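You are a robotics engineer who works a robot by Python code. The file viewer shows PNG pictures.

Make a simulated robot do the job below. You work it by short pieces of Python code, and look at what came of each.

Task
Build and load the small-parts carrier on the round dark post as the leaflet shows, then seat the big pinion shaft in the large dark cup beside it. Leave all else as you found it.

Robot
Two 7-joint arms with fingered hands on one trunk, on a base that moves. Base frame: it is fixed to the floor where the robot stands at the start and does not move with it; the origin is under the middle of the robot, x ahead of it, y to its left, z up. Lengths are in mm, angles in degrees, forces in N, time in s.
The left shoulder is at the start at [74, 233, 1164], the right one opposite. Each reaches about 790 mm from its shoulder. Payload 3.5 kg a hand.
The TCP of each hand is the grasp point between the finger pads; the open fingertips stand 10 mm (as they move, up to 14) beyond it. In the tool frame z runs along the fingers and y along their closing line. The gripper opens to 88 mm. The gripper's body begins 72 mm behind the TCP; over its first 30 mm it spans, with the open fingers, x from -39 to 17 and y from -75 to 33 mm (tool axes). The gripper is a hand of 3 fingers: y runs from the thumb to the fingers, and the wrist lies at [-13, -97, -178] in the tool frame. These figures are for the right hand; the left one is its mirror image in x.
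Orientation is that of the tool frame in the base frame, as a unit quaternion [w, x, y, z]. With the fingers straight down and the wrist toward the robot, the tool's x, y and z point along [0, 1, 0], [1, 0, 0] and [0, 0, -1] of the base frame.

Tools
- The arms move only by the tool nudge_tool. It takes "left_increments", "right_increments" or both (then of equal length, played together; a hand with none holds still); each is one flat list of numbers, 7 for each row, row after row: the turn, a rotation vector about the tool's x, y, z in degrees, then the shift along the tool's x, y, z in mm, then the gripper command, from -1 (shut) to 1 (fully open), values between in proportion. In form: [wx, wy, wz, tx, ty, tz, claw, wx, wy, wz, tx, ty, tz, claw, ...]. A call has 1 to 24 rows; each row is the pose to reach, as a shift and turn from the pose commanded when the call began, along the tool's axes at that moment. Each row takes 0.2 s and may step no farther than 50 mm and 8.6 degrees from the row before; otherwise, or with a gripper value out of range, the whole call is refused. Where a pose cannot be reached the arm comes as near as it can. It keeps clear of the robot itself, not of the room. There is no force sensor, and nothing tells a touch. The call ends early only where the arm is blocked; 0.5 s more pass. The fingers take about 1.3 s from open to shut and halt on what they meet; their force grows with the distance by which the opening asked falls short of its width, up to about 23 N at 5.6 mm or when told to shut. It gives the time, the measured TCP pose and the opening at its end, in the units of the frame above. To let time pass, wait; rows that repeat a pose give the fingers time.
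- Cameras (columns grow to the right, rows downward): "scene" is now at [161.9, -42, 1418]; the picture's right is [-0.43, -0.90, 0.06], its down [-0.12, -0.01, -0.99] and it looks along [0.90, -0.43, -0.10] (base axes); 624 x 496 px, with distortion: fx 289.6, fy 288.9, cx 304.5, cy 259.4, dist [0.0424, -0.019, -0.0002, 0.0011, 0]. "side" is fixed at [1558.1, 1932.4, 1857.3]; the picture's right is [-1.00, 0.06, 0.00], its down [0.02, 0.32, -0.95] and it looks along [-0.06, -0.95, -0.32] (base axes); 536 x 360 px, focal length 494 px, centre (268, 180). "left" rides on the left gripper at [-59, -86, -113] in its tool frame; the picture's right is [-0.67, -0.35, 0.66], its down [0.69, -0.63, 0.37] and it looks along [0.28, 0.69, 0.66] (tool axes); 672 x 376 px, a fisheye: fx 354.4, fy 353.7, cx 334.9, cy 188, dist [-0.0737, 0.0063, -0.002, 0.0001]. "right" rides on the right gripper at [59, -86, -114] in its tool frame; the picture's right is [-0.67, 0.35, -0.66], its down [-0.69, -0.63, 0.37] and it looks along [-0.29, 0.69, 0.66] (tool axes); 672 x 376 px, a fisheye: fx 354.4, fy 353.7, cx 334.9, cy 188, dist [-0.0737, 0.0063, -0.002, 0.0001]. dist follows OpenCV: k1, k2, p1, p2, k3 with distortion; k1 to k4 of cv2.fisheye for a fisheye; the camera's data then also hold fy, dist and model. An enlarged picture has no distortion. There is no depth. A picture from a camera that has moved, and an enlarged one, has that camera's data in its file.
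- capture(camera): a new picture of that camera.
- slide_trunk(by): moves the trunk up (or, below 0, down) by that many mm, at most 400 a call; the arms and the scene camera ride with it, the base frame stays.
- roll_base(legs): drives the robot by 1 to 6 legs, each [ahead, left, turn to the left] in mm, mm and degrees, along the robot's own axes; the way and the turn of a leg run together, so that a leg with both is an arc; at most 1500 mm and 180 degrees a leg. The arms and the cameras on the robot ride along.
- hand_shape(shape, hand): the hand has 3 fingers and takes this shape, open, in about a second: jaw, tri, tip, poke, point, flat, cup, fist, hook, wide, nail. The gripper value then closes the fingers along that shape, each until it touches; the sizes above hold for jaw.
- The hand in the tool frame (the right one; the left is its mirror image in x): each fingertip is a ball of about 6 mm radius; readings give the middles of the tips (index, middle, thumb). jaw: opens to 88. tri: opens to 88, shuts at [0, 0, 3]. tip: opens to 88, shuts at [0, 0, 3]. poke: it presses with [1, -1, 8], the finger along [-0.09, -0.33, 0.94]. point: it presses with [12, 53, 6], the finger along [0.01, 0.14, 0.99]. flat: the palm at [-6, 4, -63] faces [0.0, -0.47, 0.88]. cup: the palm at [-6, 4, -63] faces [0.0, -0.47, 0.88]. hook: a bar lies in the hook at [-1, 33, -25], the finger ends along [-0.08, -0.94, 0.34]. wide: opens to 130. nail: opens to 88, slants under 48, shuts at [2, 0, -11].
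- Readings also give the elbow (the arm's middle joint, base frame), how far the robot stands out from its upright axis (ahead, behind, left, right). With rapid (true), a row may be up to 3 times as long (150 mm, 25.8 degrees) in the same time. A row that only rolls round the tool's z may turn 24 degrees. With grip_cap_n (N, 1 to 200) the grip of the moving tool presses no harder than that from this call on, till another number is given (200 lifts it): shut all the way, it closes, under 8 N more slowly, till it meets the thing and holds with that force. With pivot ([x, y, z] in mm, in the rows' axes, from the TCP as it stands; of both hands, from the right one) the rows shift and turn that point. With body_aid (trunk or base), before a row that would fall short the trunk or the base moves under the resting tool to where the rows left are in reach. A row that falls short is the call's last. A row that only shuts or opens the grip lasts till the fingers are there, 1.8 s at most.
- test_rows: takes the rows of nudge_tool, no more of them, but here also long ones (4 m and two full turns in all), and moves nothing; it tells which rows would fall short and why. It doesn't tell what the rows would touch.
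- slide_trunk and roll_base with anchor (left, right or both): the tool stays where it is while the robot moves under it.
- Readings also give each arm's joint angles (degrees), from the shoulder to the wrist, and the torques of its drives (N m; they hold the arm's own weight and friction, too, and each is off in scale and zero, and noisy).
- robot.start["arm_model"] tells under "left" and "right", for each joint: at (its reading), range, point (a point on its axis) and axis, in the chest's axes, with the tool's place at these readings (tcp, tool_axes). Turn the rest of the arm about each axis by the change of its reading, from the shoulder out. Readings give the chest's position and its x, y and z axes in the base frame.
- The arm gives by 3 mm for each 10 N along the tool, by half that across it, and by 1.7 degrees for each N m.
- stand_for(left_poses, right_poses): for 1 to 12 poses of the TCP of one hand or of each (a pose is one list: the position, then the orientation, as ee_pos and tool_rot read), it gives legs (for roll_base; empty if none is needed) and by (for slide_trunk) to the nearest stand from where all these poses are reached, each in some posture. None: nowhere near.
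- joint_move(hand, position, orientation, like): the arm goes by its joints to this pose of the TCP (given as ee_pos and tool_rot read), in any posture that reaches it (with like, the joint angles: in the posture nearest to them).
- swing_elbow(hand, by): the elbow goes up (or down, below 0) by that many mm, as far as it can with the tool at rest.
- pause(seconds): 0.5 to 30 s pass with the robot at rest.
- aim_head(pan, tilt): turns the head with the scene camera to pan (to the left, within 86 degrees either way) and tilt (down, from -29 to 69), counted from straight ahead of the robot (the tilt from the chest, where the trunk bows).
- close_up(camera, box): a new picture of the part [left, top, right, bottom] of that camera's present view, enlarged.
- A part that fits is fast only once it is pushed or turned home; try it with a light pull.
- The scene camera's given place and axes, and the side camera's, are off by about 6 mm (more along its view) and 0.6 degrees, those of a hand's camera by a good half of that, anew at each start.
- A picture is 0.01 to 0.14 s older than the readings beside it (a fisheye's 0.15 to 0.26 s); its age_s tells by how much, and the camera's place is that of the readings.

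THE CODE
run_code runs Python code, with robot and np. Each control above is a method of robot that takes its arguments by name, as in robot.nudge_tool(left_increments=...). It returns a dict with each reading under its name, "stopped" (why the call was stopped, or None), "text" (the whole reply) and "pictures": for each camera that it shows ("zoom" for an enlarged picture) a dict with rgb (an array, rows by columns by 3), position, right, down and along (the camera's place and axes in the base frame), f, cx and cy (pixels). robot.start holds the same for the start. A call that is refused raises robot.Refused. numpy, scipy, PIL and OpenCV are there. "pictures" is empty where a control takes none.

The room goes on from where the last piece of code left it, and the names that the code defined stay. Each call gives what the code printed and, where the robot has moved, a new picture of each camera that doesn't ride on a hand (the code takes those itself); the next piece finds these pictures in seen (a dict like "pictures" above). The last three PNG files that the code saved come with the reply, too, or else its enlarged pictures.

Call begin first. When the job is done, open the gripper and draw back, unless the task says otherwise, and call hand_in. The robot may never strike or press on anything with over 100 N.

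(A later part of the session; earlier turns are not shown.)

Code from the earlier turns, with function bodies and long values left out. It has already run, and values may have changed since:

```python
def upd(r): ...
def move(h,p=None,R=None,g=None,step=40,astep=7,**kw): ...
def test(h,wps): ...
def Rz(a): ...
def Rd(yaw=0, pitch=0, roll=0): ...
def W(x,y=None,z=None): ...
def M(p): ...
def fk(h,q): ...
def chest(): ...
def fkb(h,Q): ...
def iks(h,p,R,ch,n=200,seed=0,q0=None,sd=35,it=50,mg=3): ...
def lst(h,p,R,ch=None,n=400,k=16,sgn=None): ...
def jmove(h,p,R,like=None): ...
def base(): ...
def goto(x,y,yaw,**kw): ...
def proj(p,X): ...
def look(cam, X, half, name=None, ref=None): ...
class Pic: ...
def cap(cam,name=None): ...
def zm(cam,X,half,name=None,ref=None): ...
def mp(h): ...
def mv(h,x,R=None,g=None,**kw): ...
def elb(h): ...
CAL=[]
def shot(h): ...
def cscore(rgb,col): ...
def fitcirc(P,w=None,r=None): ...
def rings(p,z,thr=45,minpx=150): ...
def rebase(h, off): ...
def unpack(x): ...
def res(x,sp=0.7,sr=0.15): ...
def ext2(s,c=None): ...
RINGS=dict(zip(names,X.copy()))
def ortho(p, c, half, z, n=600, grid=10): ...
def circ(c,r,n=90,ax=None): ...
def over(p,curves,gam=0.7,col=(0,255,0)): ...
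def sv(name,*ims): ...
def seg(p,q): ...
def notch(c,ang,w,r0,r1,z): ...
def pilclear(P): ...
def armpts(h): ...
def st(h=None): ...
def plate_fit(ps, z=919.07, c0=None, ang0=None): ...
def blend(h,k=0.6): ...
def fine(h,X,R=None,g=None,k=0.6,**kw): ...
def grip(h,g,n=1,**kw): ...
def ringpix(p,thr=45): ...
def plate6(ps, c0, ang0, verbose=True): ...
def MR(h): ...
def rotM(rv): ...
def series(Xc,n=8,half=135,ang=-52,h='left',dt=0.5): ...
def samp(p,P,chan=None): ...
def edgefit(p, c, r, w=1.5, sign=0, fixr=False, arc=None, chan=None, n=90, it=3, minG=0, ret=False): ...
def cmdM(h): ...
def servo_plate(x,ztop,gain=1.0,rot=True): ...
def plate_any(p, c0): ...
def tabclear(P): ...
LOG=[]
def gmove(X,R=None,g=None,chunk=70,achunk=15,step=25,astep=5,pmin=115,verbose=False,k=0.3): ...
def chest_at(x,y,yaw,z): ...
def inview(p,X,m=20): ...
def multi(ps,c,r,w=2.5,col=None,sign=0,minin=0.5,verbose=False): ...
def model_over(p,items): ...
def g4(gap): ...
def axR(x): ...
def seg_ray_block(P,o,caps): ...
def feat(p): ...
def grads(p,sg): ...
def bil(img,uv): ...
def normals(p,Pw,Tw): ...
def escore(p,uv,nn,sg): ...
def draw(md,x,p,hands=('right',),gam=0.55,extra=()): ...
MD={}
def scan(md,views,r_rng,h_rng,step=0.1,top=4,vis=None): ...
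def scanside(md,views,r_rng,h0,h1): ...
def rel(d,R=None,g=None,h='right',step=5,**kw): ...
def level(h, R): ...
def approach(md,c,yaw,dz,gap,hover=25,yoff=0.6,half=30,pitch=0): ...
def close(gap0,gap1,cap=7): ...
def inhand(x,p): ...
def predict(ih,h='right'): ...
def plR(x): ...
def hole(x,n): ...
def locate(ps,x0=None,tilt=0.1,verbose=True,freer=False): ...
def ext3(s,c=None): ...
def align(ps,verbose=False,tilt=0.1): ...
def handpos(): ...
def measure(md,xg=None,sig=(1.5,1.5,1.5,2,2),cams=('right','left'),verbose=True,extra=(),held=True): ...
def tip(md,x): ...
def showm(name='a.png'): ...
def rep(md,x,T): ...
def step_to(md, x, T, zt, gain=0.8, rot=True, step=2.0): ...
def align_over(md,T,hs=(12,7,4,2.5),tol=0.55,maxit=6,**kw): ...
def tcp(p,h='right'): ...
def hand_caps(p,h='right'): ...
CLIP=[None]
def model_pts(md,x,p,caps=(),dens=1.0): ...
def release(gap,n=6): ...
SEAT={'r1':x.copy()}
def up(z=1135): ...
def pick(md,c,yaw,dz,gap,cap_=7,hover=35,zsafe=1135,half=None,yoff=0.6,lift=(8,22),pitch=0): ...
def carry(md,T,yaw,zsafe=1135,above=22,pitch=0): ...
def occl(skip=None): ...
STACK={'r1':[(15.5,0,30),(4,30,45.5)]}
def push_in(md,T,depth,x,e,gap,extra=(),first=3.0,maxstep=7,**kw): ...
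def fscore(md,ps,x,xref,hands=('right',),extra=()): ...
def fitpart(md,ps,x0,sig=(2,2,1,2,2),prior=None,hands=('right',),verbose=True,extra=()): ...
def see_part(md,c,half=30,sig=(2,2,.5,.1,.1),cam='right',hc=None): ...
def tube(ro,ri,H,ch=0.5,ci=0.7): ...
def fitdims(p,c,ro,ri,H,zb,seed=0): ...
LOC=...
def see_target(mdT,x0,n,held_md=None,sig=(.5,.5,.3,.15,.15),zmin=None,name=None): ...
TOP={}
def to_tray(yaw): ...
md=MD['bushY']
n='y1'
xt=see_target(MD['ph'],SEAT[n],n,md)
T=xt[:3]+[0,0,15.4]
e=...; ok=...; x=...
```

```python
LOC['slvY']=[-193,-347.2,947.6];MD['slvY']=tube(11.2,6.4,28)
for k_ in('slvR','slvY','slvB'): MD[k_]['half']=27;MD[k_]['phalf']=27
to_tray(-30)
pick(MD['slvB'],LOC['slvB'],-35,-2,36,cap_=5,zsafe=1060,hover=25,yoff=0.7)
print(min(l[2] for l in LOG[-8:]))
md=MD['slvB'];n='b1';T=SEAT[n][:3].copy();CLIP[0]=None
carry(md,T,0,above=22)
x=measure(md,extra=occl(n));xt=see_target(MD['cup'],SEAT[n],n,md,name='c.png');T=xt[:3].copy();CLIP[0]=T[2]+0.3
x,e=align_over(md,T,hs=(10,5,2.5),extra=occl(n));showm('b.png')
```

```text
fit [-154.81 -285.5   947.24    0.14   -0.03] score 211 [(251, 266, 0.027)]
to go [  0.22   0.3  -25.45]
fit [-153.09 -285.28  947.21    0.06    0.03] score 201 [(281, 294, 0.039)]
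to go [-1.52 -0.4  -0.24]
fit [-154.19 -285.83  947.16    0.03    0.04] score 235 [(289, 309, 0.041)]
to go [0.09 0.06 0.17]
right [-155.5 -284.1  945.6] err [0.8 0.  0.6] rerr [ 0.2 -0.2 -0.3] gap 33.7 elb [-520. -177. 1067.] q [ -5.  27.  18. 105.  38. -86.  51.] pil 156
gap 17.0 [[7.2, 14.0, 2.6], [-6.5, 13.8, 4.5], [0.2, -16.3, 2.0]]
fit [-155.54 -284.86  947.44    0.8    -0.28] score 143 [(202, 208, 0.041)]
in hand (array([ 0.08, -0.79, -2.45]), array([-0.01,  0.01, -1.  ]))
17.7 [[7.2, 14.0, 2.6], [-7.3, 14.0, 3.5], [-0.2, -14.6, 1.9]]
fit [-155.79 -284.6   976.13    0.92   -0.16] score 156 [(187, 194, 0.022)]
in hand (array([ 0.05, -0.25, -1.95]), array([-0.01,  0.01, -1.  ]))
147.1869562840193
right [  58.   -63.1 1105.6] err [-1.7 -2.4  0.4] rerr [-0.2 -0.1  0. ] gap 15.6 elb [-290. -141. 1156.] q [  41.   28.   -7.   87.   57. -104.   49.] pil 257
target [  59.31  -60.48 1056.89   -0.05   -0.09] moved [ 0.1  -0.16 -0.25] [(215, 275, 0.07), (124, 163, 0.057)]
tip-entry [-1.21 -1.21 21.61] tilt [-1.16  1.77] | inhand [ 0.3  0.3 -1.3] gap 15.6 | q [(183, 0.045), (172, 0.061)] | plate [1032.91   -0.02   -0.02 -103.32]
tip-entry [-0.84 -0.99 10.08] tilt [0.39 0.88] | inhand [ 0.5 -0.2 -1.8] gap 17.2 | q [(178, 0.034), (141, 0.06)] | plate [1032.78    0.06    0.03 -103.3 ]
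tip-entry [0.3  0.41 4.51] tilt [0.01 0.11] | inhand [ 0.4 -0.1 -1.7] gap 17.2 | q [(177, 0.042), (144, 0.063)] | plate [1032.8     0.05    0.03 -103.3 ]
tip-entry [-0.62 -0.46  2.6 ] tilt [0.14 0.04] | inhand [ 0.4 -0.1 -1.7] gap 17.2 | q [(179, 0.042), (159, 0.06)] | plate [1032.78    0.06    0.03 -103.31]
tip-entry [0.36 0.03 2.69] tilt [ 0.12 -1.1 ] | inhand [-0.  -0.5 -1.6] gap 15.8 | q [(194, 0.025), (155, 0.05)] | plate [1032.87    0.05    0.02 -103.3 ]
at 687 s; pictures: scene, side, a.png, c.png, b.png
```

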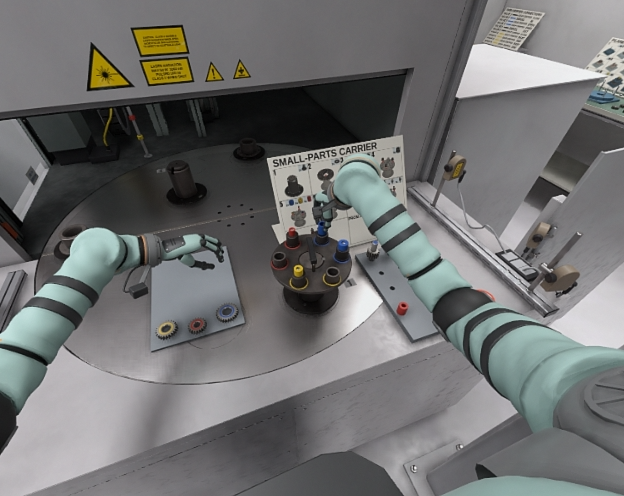

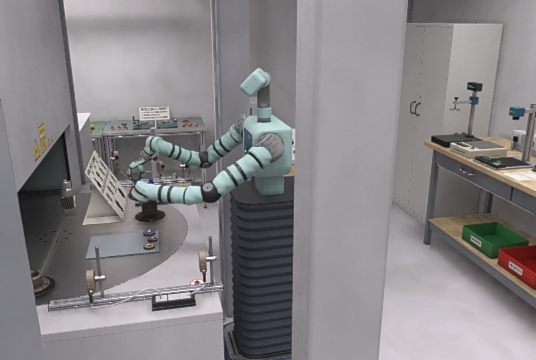

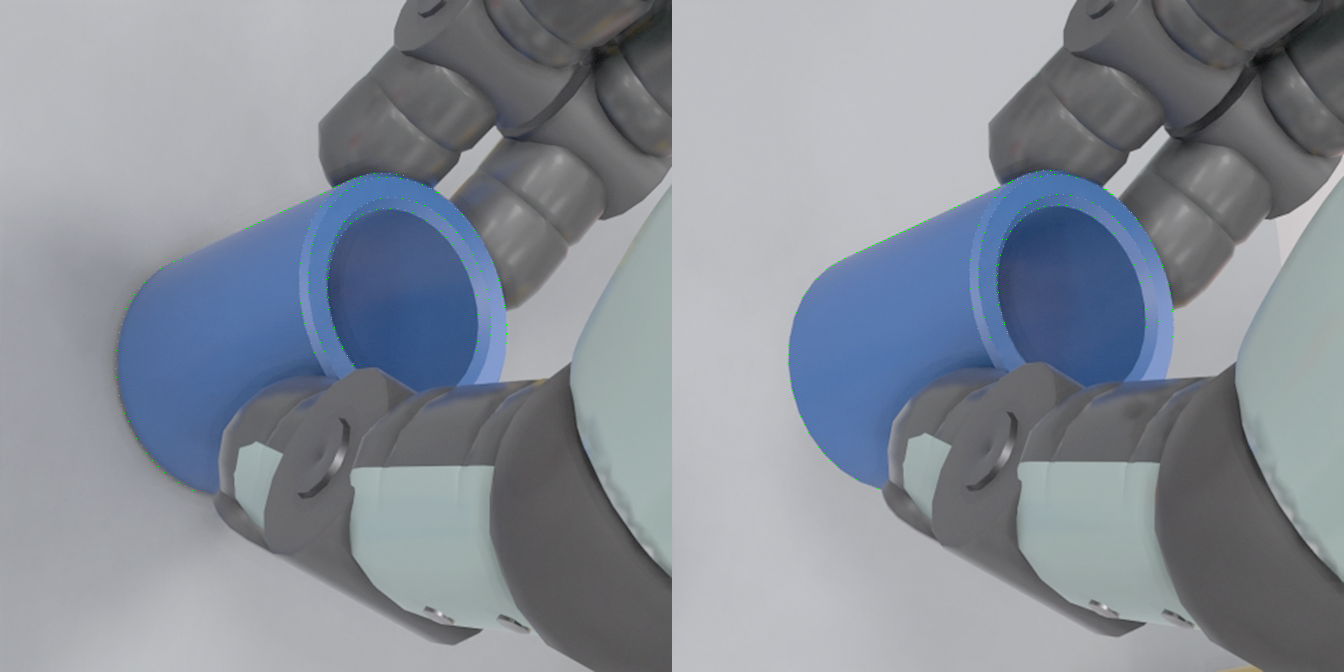

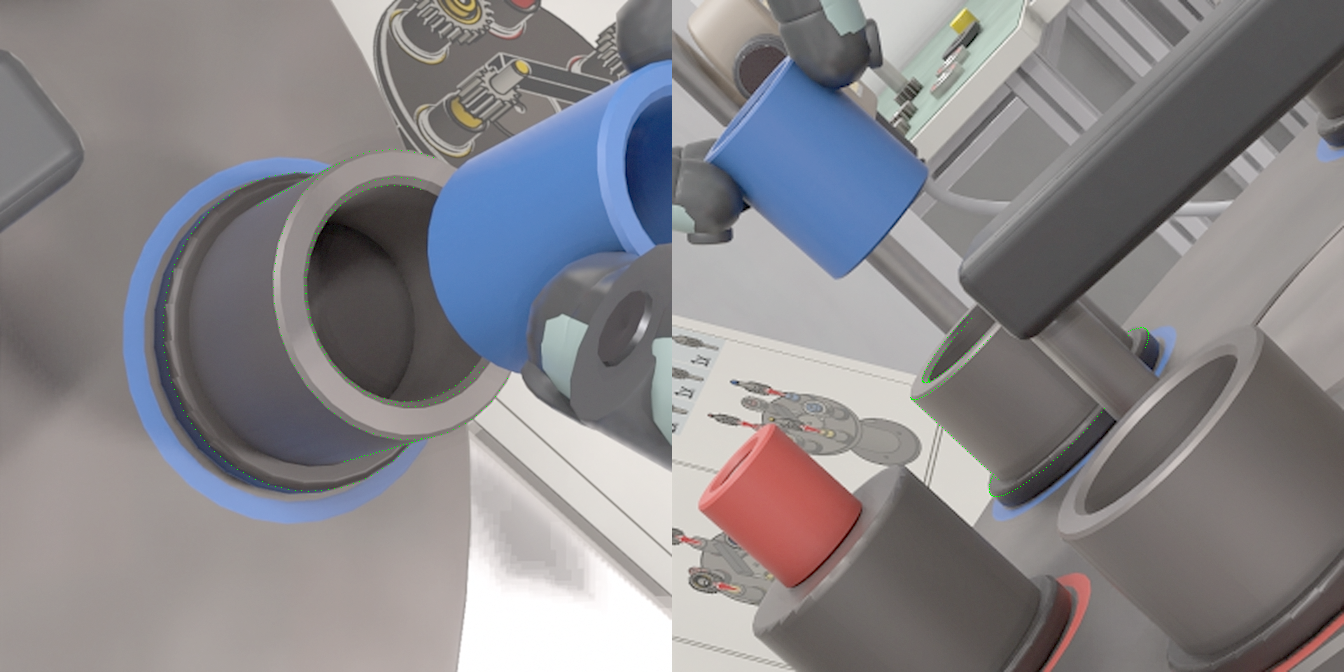

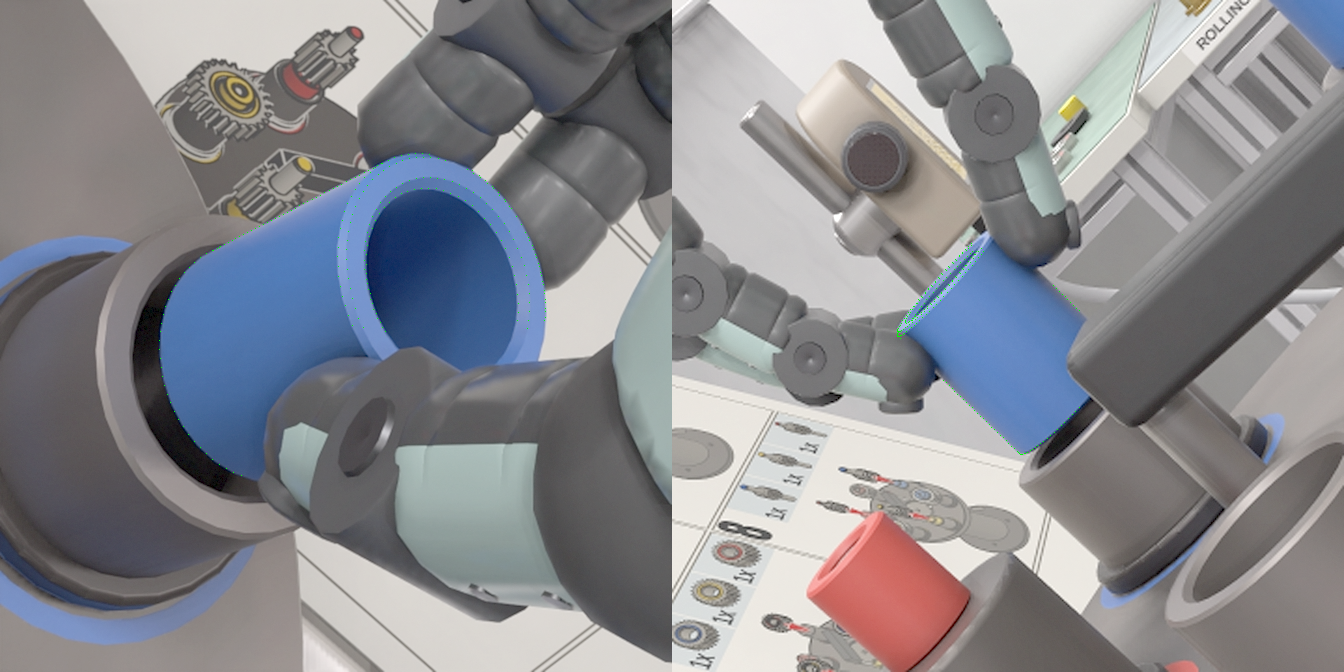

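```python
ok,x,e=push_in(md,T,16.0,x,e,34,extra=occl(n))
if ok:
    x=measure(md,np.r_[T[:2],T[2]+10],held=False,extra=occl(n),sig=(.5,.5,1.5,1,1));e=rep(md,x,T);showm()
    TOP[n]=x.copy();STACK[n]=[(15.5,0,24),(11.2,24,34)];up()
```

```text
tip-entry [ 0.67  0.19 -2.26] tilt [ 1.43 -0.05] | inhand [ 0.2 -0.4 -1.8] gap 17.1 | q [(161, 0.043), (137, 0.06)] | plate [1032.85    0.05    0.03 -103.3 ]
tip-entry [ 0.35  0.71 -9.9 ] tilt [-0.31 -1.63] | inhand [ 0.9 -0.5 -1.6] gap 15.3 | q [(139, 0.037), (126, 0.055)] | plate [1032.82    0.05    0.03 -103.3 ]
tip-entry [  0.4    0.71 -16.23] tilt [-0.07 -0.21] | inhand [ 0.4 -0.3 -1.6] gap 15.9 | q [(139, 0.038), (105, 0.067)] | plate [1032.86    0.05    0.04 -103.3 ]
tip-entry [  0.35   0.56 -17.78] tilt [ 0.1  -0.08] | inhand [ 0.4 -0.3 -1.6] gap 32.1 | q [(240, 0.04), (117, 0.043)] | plate [1032.76    0.05    0.03 -103.3 ]
tip-entry [  0.33   0.58 -17.76] tilt [ 0.07 -0.07] | inhand [ 0.4 -0.3 -1.6] gap 32.1 | q [(241, 0.04), (116, 0.048)] | plate [1032.73    0.05    0.05 -103.3 ]
at 699 s; pictures: scene, side, a.png
```

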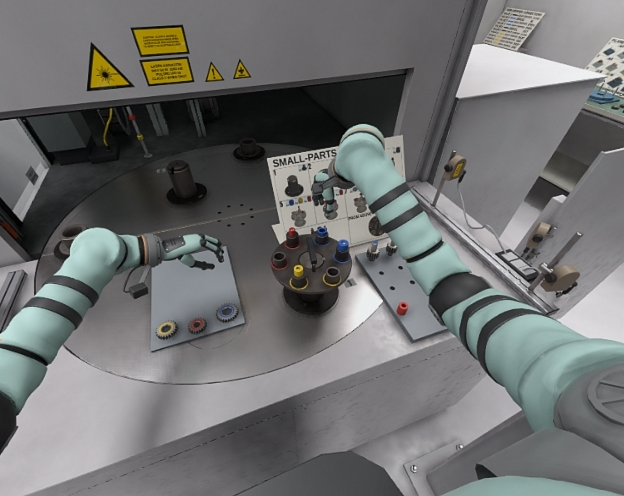

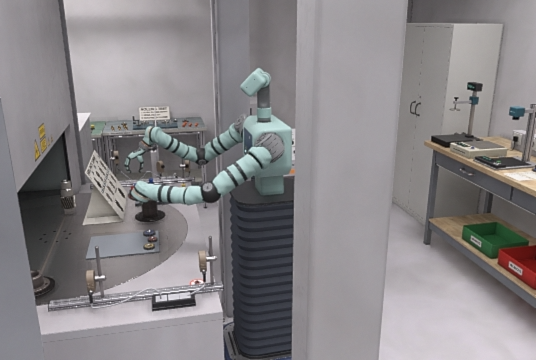

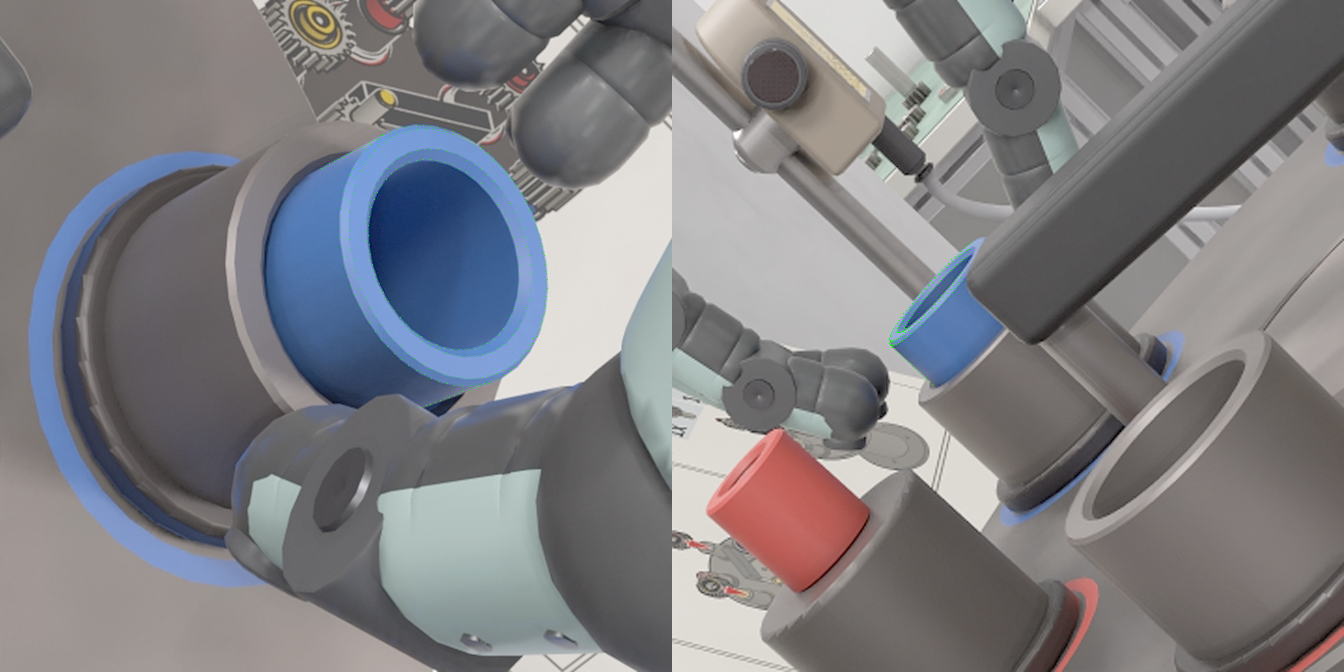

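```python
to_tray(-35)
gmove([-150,-270,1040],Rd(-55),verbose=True)
pick(MD['slvY'],LOC['slvY'],-62,-2,36,cap_=5,zsafe=1030,hover=25,yoff=0.7);st('right')
print(min(l[2] for l in LOG[-8:]))
gmove([-150,-270,1030],Rd(-45),step=15,verbose=True)
md=MD['slvY'];n='y2';T=SEAT[n][:3].copy();CLIP[0]=None
carry(md,T,-20,above=24)
x=measure(md,extra=occl(n));xt=see_target(MD['cup'],SEAT[n],n,md,name='c.png');T=xt[:3].copy();CLIP[0]=T[2]+0.3
x,e=align_over(md,T,hs=(10,5,2.5),extra=occl(n));showm('b.png')
```

```text
[-120. -235. 1088.] [-429. -196. 1092.] [  12.   33.   14.  118.   59. -134.   88.] pil 169 tab 217
[-150. -270. 1040.] [-467. -197. 1085.] [   4.   33.   15.  116.   49. -124.   90.] pil 160 tab 217
fit [-193.35 -347.33  948.05   -0.02   -0.03] score 187 [(212, 260, 0.032)]
to go [  0.59   0.61 -24.18]
fit [-193.06 -348.11  948.04   -0.01    0.02] score 206 [(234, 285, 0.044)]
to go [ 0.91  2.09 -1.2 ]
fit [-193.43 -346.66  947.92   -0.01    0.01] score 202 [(233, 277, 0.063)]
to go [-1.17  0.57  0.22]
fit [-192.04 -347.32  947.65   -0.01    0.01] score 194 [(248, 290, 0.058)]
to go [ 0.87 -0.63  0.02]
right [-194.8 -347.   945. ] err [-1.8 -3.7 -0.7] rerr [ 0. -0.  0.] gap 34.9 elb [-532. -210. 1089.] q [ -8.  36.  16. 103.  36. -95.  83.] pil 122
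gap 17.0 [[6.5, 12.4, 4.2], [-7.2, 14.4, 3.1], [0.2, -16.2, 1.7]]
fit [-193.29 -345.85  947.59    0.7     0.87] score 126 [(162, 185, 0.042)]
in hand (array([ 0.05, -0.24, -1.85]), array([ 0.01,  0.02, -1.  ]))
18.0 [[6.5, 12.4, 4.2], [-7.2, 14.4, 3.1], [1.5, -16.1, 2.3]]
fit [-194.45 -345.27  977.47   -0.09    1.26] score 126 [(149, 173, 0.035)]
in hand (array([-0.26, -0.42, -1.44]), array([ 0.02,  0.01, -1.  ]))
right [-193.9 -343.6  974.5] err [-0.9 -0.3 -1.2] rerr [ 0. -0.  0.] gap 18.0 elb [-532. -217. 1096.] q [  -7.   36.   18.  107.   41. -102.   84.] pil 119
116.29410706322483
[-172. -307. 1003.] [-515. -219. 1090.] [  -5.   37.   16.  112.   45. -106.   82.] pil 132 tab 217
[-150. -270. 1030.] [-494. -221. 1097.] [  -1.   38.   14.  116.   51. -112.   80.] pil 137 tab 229
right [ -69.2  -29.9 1107.4] err [-0.9  0.1 -0.3] rerr [ 0.3  0.  -0.3] gap 16.1 elb [-332. -199. 1149.] q [  32.   40.  -23.  120.   73. -134.  109.] pil 186
target [ -69.2   -30.41 1057.06   -0.3    -0.28] moved [-0.02  0.01 -0.07] [(232, 277, 0.065), (104, 138, 0.055)]
tip-entry [-0.48  0.44 23.34] tilt [0.27 0.98] | inhand [-0.4 -0.5 -1. ] gap 16.1 | q [(152, 0.049), (154, 0.059)] | plate [1032.95   -0.02   -0.03 -103.3 ]
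tip-entry [-0.1   0.51  9.92] tilt [-0.03  0.19] | inhand [-0.4 -0.4 -0.9] gap 16.1 | q [(150, 0.044), (132, 0.049)] | plate [1032.94    0.     -0.05 -103.31]
tip-entry [ 0.61 -0.74  5.37] tilt [-0.04  0.26] | inhand [-0.5 -0.4 -0.9] gap 16.1 | q [(149, 0.059), (131, 0.042)] | plate [1032.94    0.02   -0.08 -103.31]
tip-entry [-0.37  0.5   2.96] tilt [-0.04  0.13] | inhand [-0.4 -0.5 -1. ] gap 16.1 | q [(157, 0.059), (123, 0.042)] | plate [1032.92    0.03   -0.07 -103.31]
tip-entry [-0.05  0.16  2.26] tilt [-0.25  0.11] | inhand [-0.4 -0.5 -1.1] gap 16.1 | q [(162, 0.063), (122, 0.041)] | plate [1032.95    0.03   -0.08 -103.31]
at 734 s; pictures: scene, side, a.png, c.png, b.png
```

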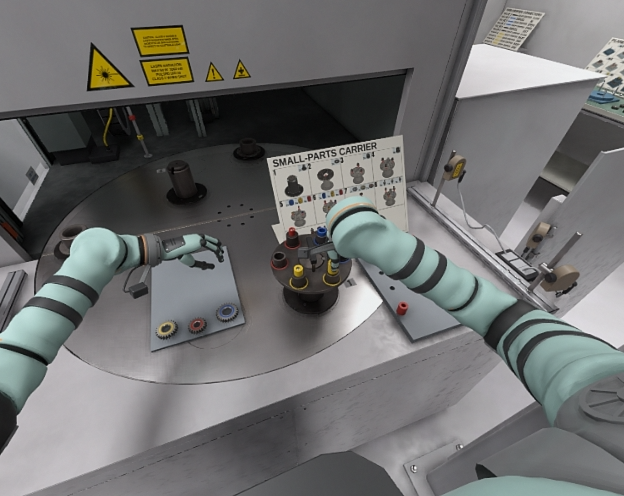

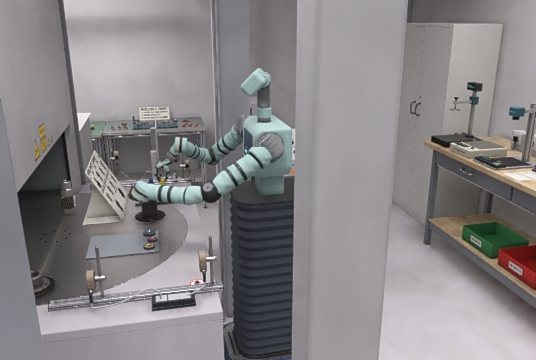

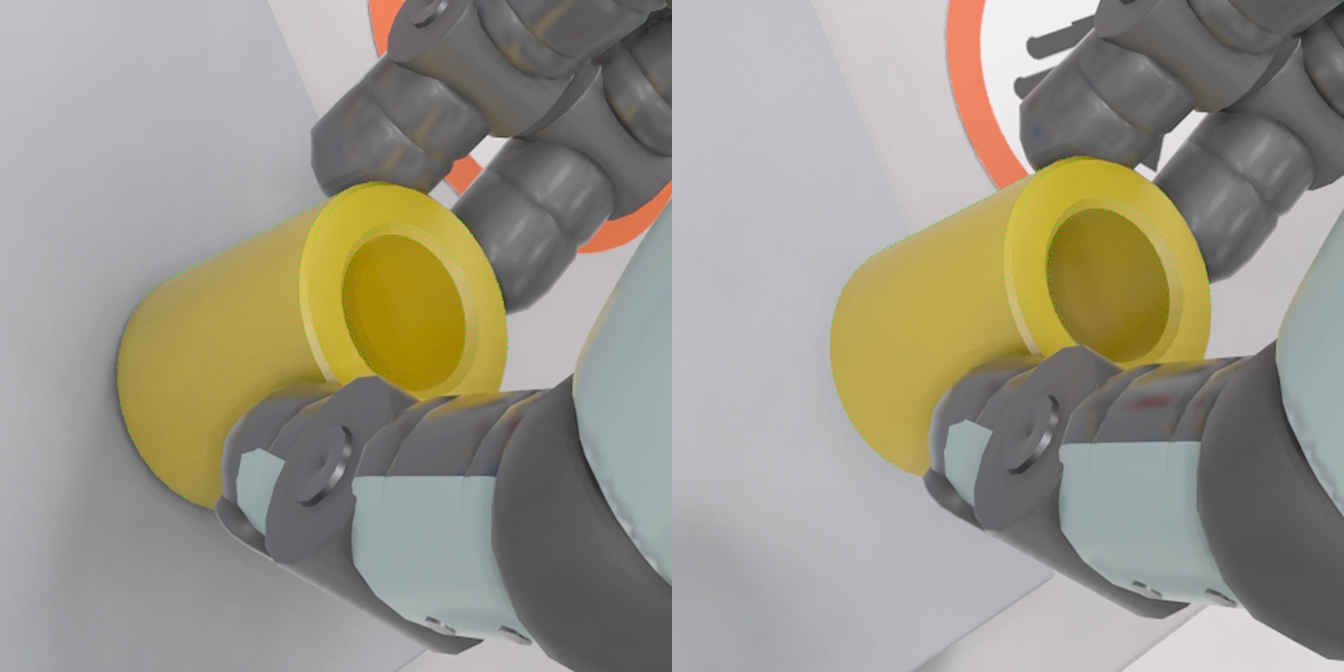

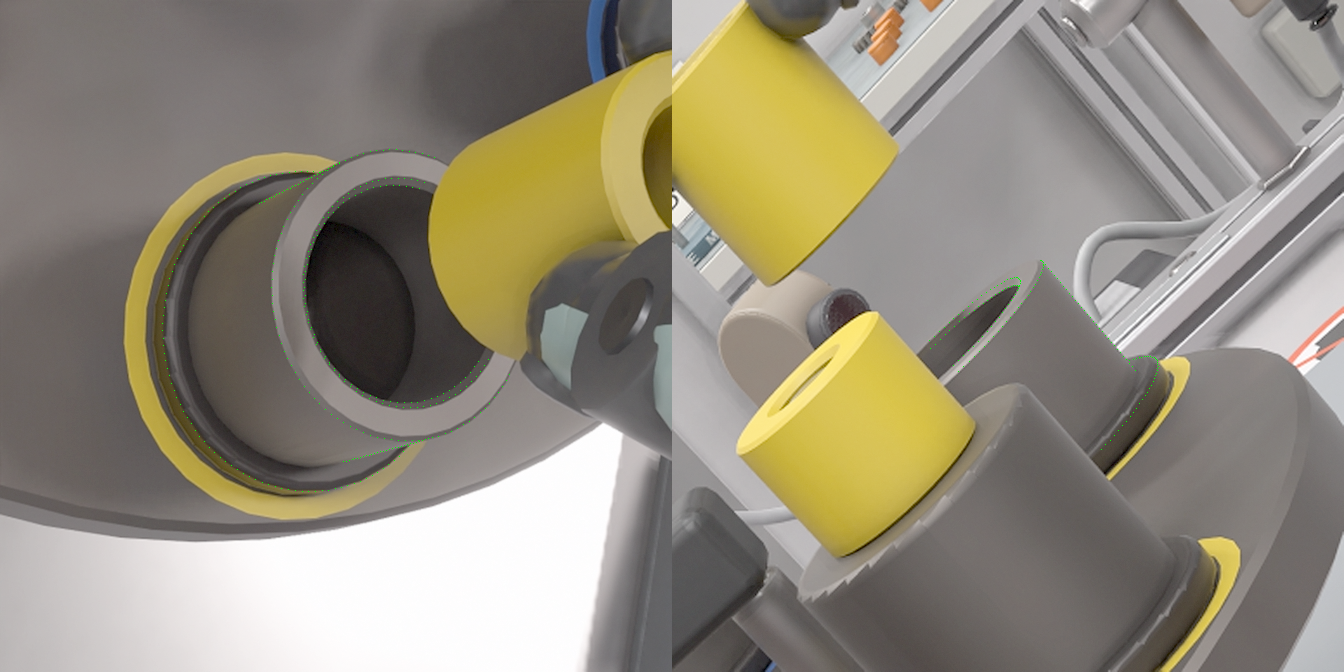

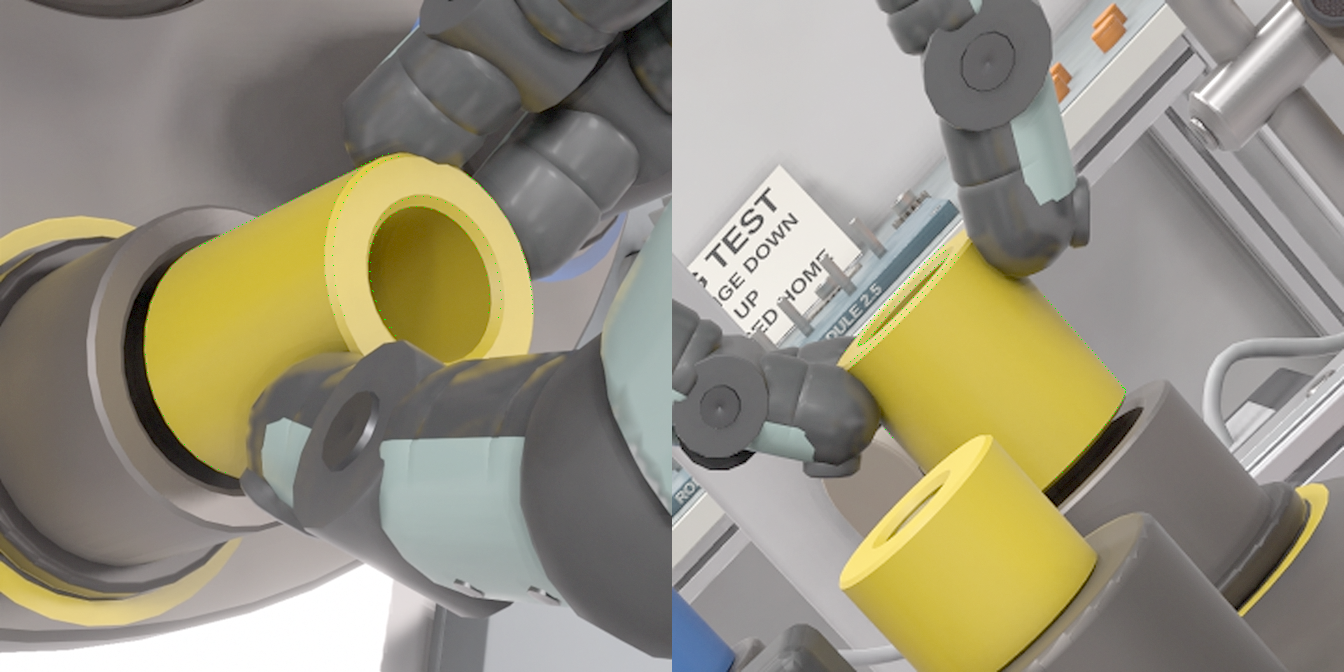

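```python
ok,x,e=push_in(md,T,16.3,x,e,34,extra=occl(n));showm('c.png')
MD['slvY']=tube(11.2,6.7,28);MD['slvY']['half']=27
if ok:
    TOP[n]=x.copy();STACK[n]=[(15.5,0,24),(11.2,24,34)];up()
    upd(robot.swing_elbow(hand='right',by=-60));st('right')
    gmove([-135,-180,1135],Rd(-15))
    pick(MD['slvR'],LOC['slvR'],-15,-2,36,cap_=5,zsafe=1060,hover=25,yoff=0.7)
    print(min(l[2] for l in LOG[-8:]))
    md=MD['slvR'];n='r2';T=SEAT[n][:3].copy();CLIP[0]=None
    carry(md,T,0,above=24)
    x=measure(md,extra=occl(n));xt=see_target(MD['cup'],SEAT[n],n,md);T=xt[:3].copy();CLIP[0]=T[2]+0.3
    x,e=align_over(md,T,hs=(10,5,2.5),extra=occl(n));showm('b.png')
```

```text
tip-entry [ 0.35 -0.03 -3.17] tilt [ 0.17 -0.25] | inhand [-0.2 -0.5 -1. ] gap 16.1 | q [(126, 0.048), (106, 0.055)] | plate [1032.92    0.02   -0.07 -103.31]
tip-entry [  0.12   0.68 -10.54] tilt [-0.75 -0.09] | inhand [-0.2 -0.4 -1. ] gap 16.1 | q [(118, 0.05), (102, 0.047)] | plate [1032.92    0.03   -0.07 -103.31]
tip-entry [  0.65   0.27 -15.4 ] tilt [-0.08 -0.27] | inhand [-0.2 -0.4 -1. ] gap 16.1 | q [(115, 0.055), (57, 0.046)] | plate [1032.93    0.03   -0.09 -103.31]
tip-entry [  0.91   0.11 -16.07] tilt [ 0.01 -0.33] | inhand [-0.2 -0.5 -1. ] gap 16.1 | q [(120, 0.044), (55, 0.047)] | plate [1032.91    0.02   -0.07 -103.31]
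tip-entry [  0.92   0.12 -17.89] tilt [-0.3  -0.39] | inhand [-0.2 -0.5 -1. ] gap 32.7 | q [(189, 0.038), (92, 0.054)] | plate [1032.91    0.02   -0.08 -103.3 ]
right [ -68.3  -29.3 1133.6] err [-0.4  1.  -1.4] rerr [ 0.2 -0.  -0.2] gap 32.6 elb [-334. -125. 1104.] q [  30.   22.   -8.  121.   70. -152.  102.] pil 260
fit [-144.65 -190.98  947.95    0.04    0.02] score 193 [(228, 239, 0.035)]
to go [  0.15  -1.46 -23.71]
fit [-146.17 -191.71  947.56    0.      0.05] score 187 [(230, 267, 0.053)]
to go [-1.43  0.65 -0.67]
fit [-144.61 -192.15  947.42    0.01    0.02] score 209 [(263, 270, 0.042)]
to go [-0.05 -0.03 -0.77]
right [-146.1 -190.2  947.3] err [1.2 2.1 0.9] rerr [0.1 0.3 0. ] gap 34.4 elb [-523. -155. 1057.] q [ -6.  23.  11. 113.  43. -87.  38.] pil 194
gap 16.8 [[7.7, 12.0, 4.1], [-7.1, 13.7, 3.5], [0.7, -16.2, 3.3]]
fit [-148.03 -191.4   946.98    0.39    0.44] score 127 [(173, 177, 0.037)]
in hand (array([-0.19, -2.84, -0.88]), array([-0.,  0., -1.]))
16.8 [[8.0, 12.6, 3.1], [-7.1, 13.7, 3.5], [0.5, -16.6, 3.7]]
fit [-146.97 -193.35  978.45    0.75    0.16] score 153 [(172, 178, 0.026)]
in hand (array([-0.45, -1.06, -0.37]), array([-0.01,  0.  , -1.  ]))
156.90849809714234
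right [  21.2   65.2 1108.4] err [-1.1 -0.6 -0.4] rerr [-0.1 -0.2  0. ] gap 17.7 elb [-285.  -87. 1143.] q [  42.   19.  -18.   96.   54. -116.   69.] pil 302
target [  21.15   65.8  1057.04   -0.33   -0.24] moved [-0.05  0.02 -0.12] [(214, 285, 0.078), (239, 281, 0.047)]
tip-entry [ 0.09 -1.3  24.33] tilt [-0.02 -0.35] | inhand [-0.7 -1.3 -0.7] gap 17.7 | q [(147, 0.042), (139, 0.025)] | plate [1032.84    0.04    0.   -103.31]
tip-entry [ 0.01 -0.43 10.7 ] tilt [ 0.37 -0.45] | inhand [-1.3 -1.2 -0.6] gap 17.6 | q [(169, 0.041), (165, 0.037)] | plate [1032.84    0.06    0.03 -103.3 ]
tip-entry [-1.02  0.47  3.95] tilt [-1.97  0.38] | inhand [-0.6 -1.1 -0.5] gap 17.1 | q [(164, 0.039), (180, 0.041)] | plate [1032.78    0.07    0.01 -103.29]
tip-entry [-0.14 -0.95  1.99] tilt [0.24 0.07] | inhand [-1.3 -1.2 -0.6] gap 17.1 | q [(170, 0.041), (183, 0.04)] | plate [1032.78    0.06    0.01 -103.28]
tip-entry [-0.43  0.85  2.33] tilt [0.19 0.16] | inhand [-1.2 -1.3 -0.6] gap 17.1 | q [(169, 0.041), (177, 0.039)] | plate [1032.74    0.06    0.02 -103.28]
tip-entry [-0.05  0.47  2.9 ] tilt [-0.09 -0.13] | inhand [-0.8 -1.4 -0.6] gap 17.2 | q [(155, 0.022), (176, 0.022)] | plate [1032.77    0.05    0.02 -103.28]
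at 780 s; pictures: scene, side, c.png, a.png, b.png
```

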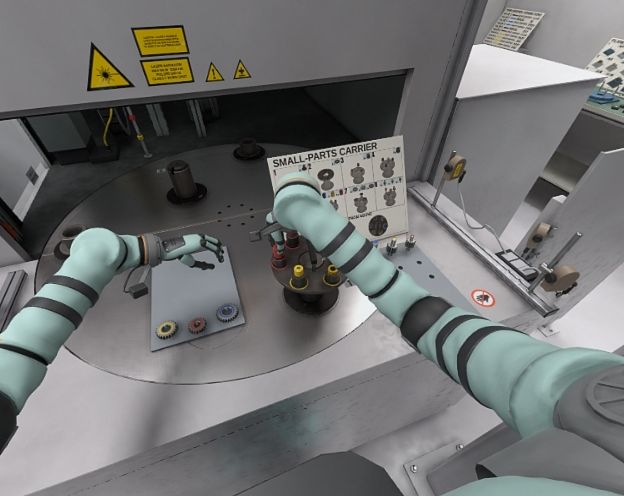

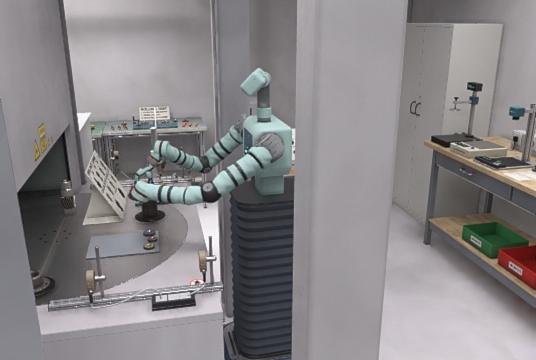

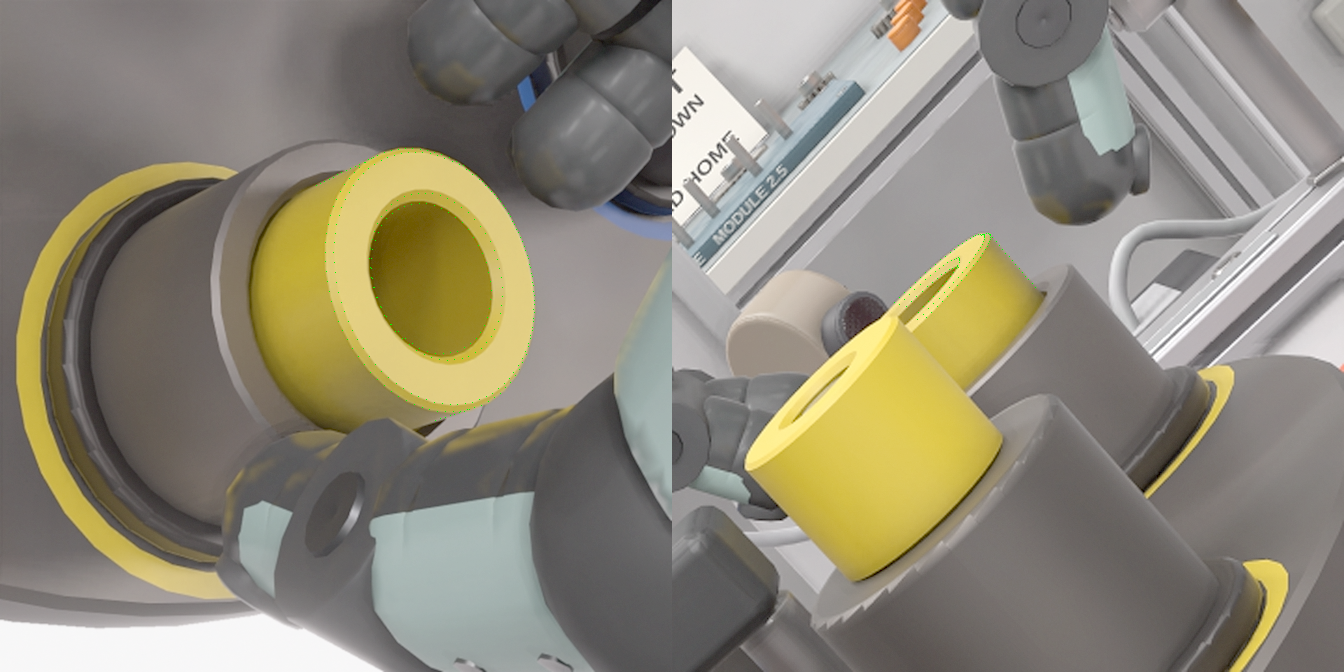

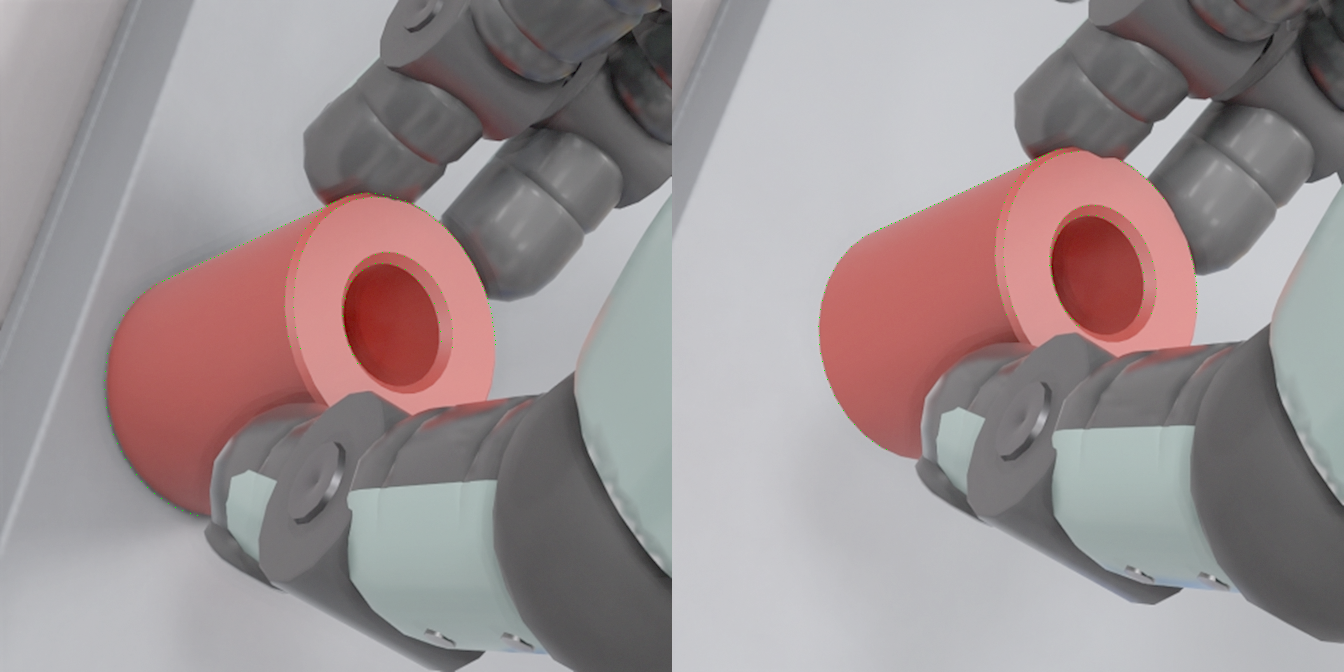

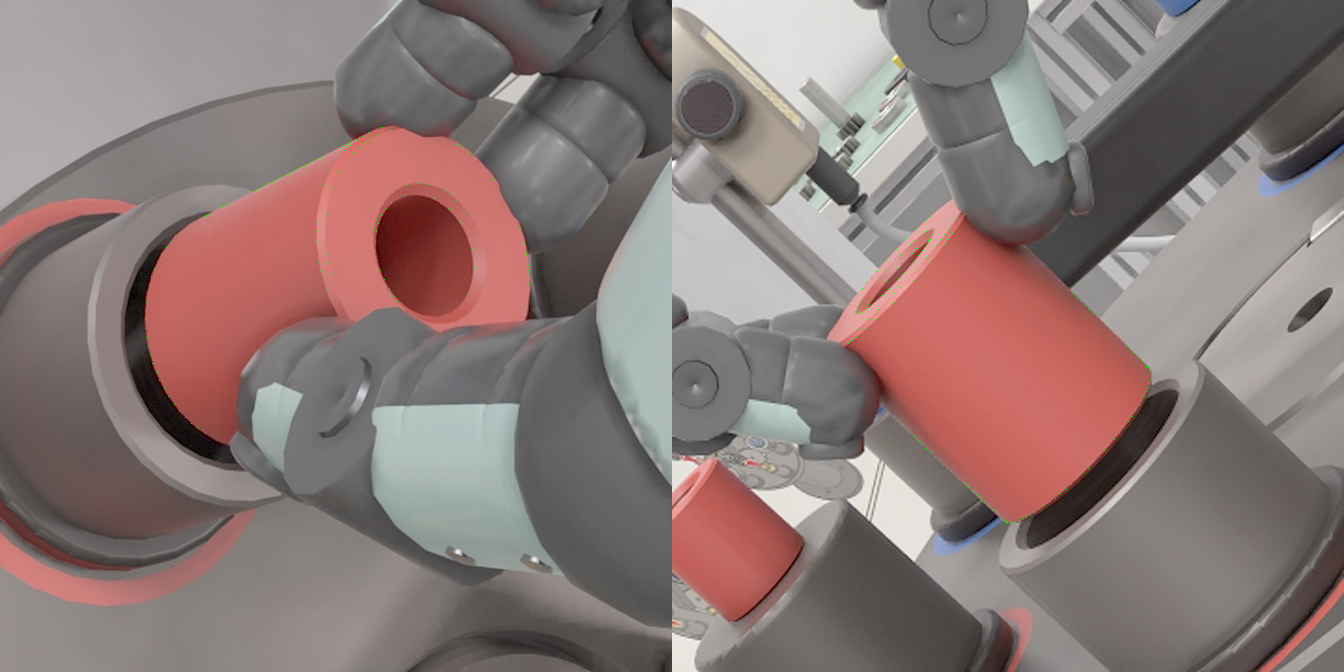

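```python
ok,x,e=push_in(md,T,16.5,x,e,34,extra=occl(n));showm('a.png')
if ok: TOP[n]=x.copy();STACK[n]=[(15.5,0,24),(11.2,24,34)];up()
CLIP[0]=None
ims=[]
for k_ in('gb','gy','gr'):
    c=RINGS[k_];best=max([p for cam,b,zs in CAL if cam!='scene' for p in zs if inview(p,c,90)],key=lambda p:p.f/np.linalg.norm(p.o0-c))
    ims.append(ortho(best,c,32,c[2],448,5))
sv('b.png',*ims)
g_=[zm('left',RINGS[k_]-[0,0,6],36) for k_ in('gb',)]+[zm('scene',RINGS['gr'],110)]
sv('c.png',*[p.rgb for p in g_])
```

```text
tip-entry [ 0.08 -0.47 -2.66] tilt [ 1.09 -0.19] | inhand [-1.  -1.3 -0.5] gap 17.2 | q [(129, 0.025), (131, 0.021)] | plate [1032.75    0.06    0.02 -103.27]
tip-entry [ 0.42 -0.08 -9.94] tilt [1.41 0.27] | inhand [-1.1 -1.2 -0.3] gap 16.5 | q [(130, 0.039), (119, 0.021)] | plate [1032.77    0.05    0.04 -103.28]
tip-entry [ -0.39   0.17 -16.59] tilt [ 0.68 -0.02] | inhand [-1.2 -1.2 -0.3] gap 16.5 | q [(121, 0.04), (107, 0.021)] | plate [1032.76    0.04    0.04 -103.27]
tip-entry [ -0.16  -0.08 -17.89] tilt [-0.15 -0.14] | inhand [-1.2 -1.2 -0.3] gap 32.7 | q [(182, 0.043), (174, 0.021)] | plate [1032.74    0.04    0.04 -103.29]
at 792 s; pictures: scene, side, a.png, b.png, c.png
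```

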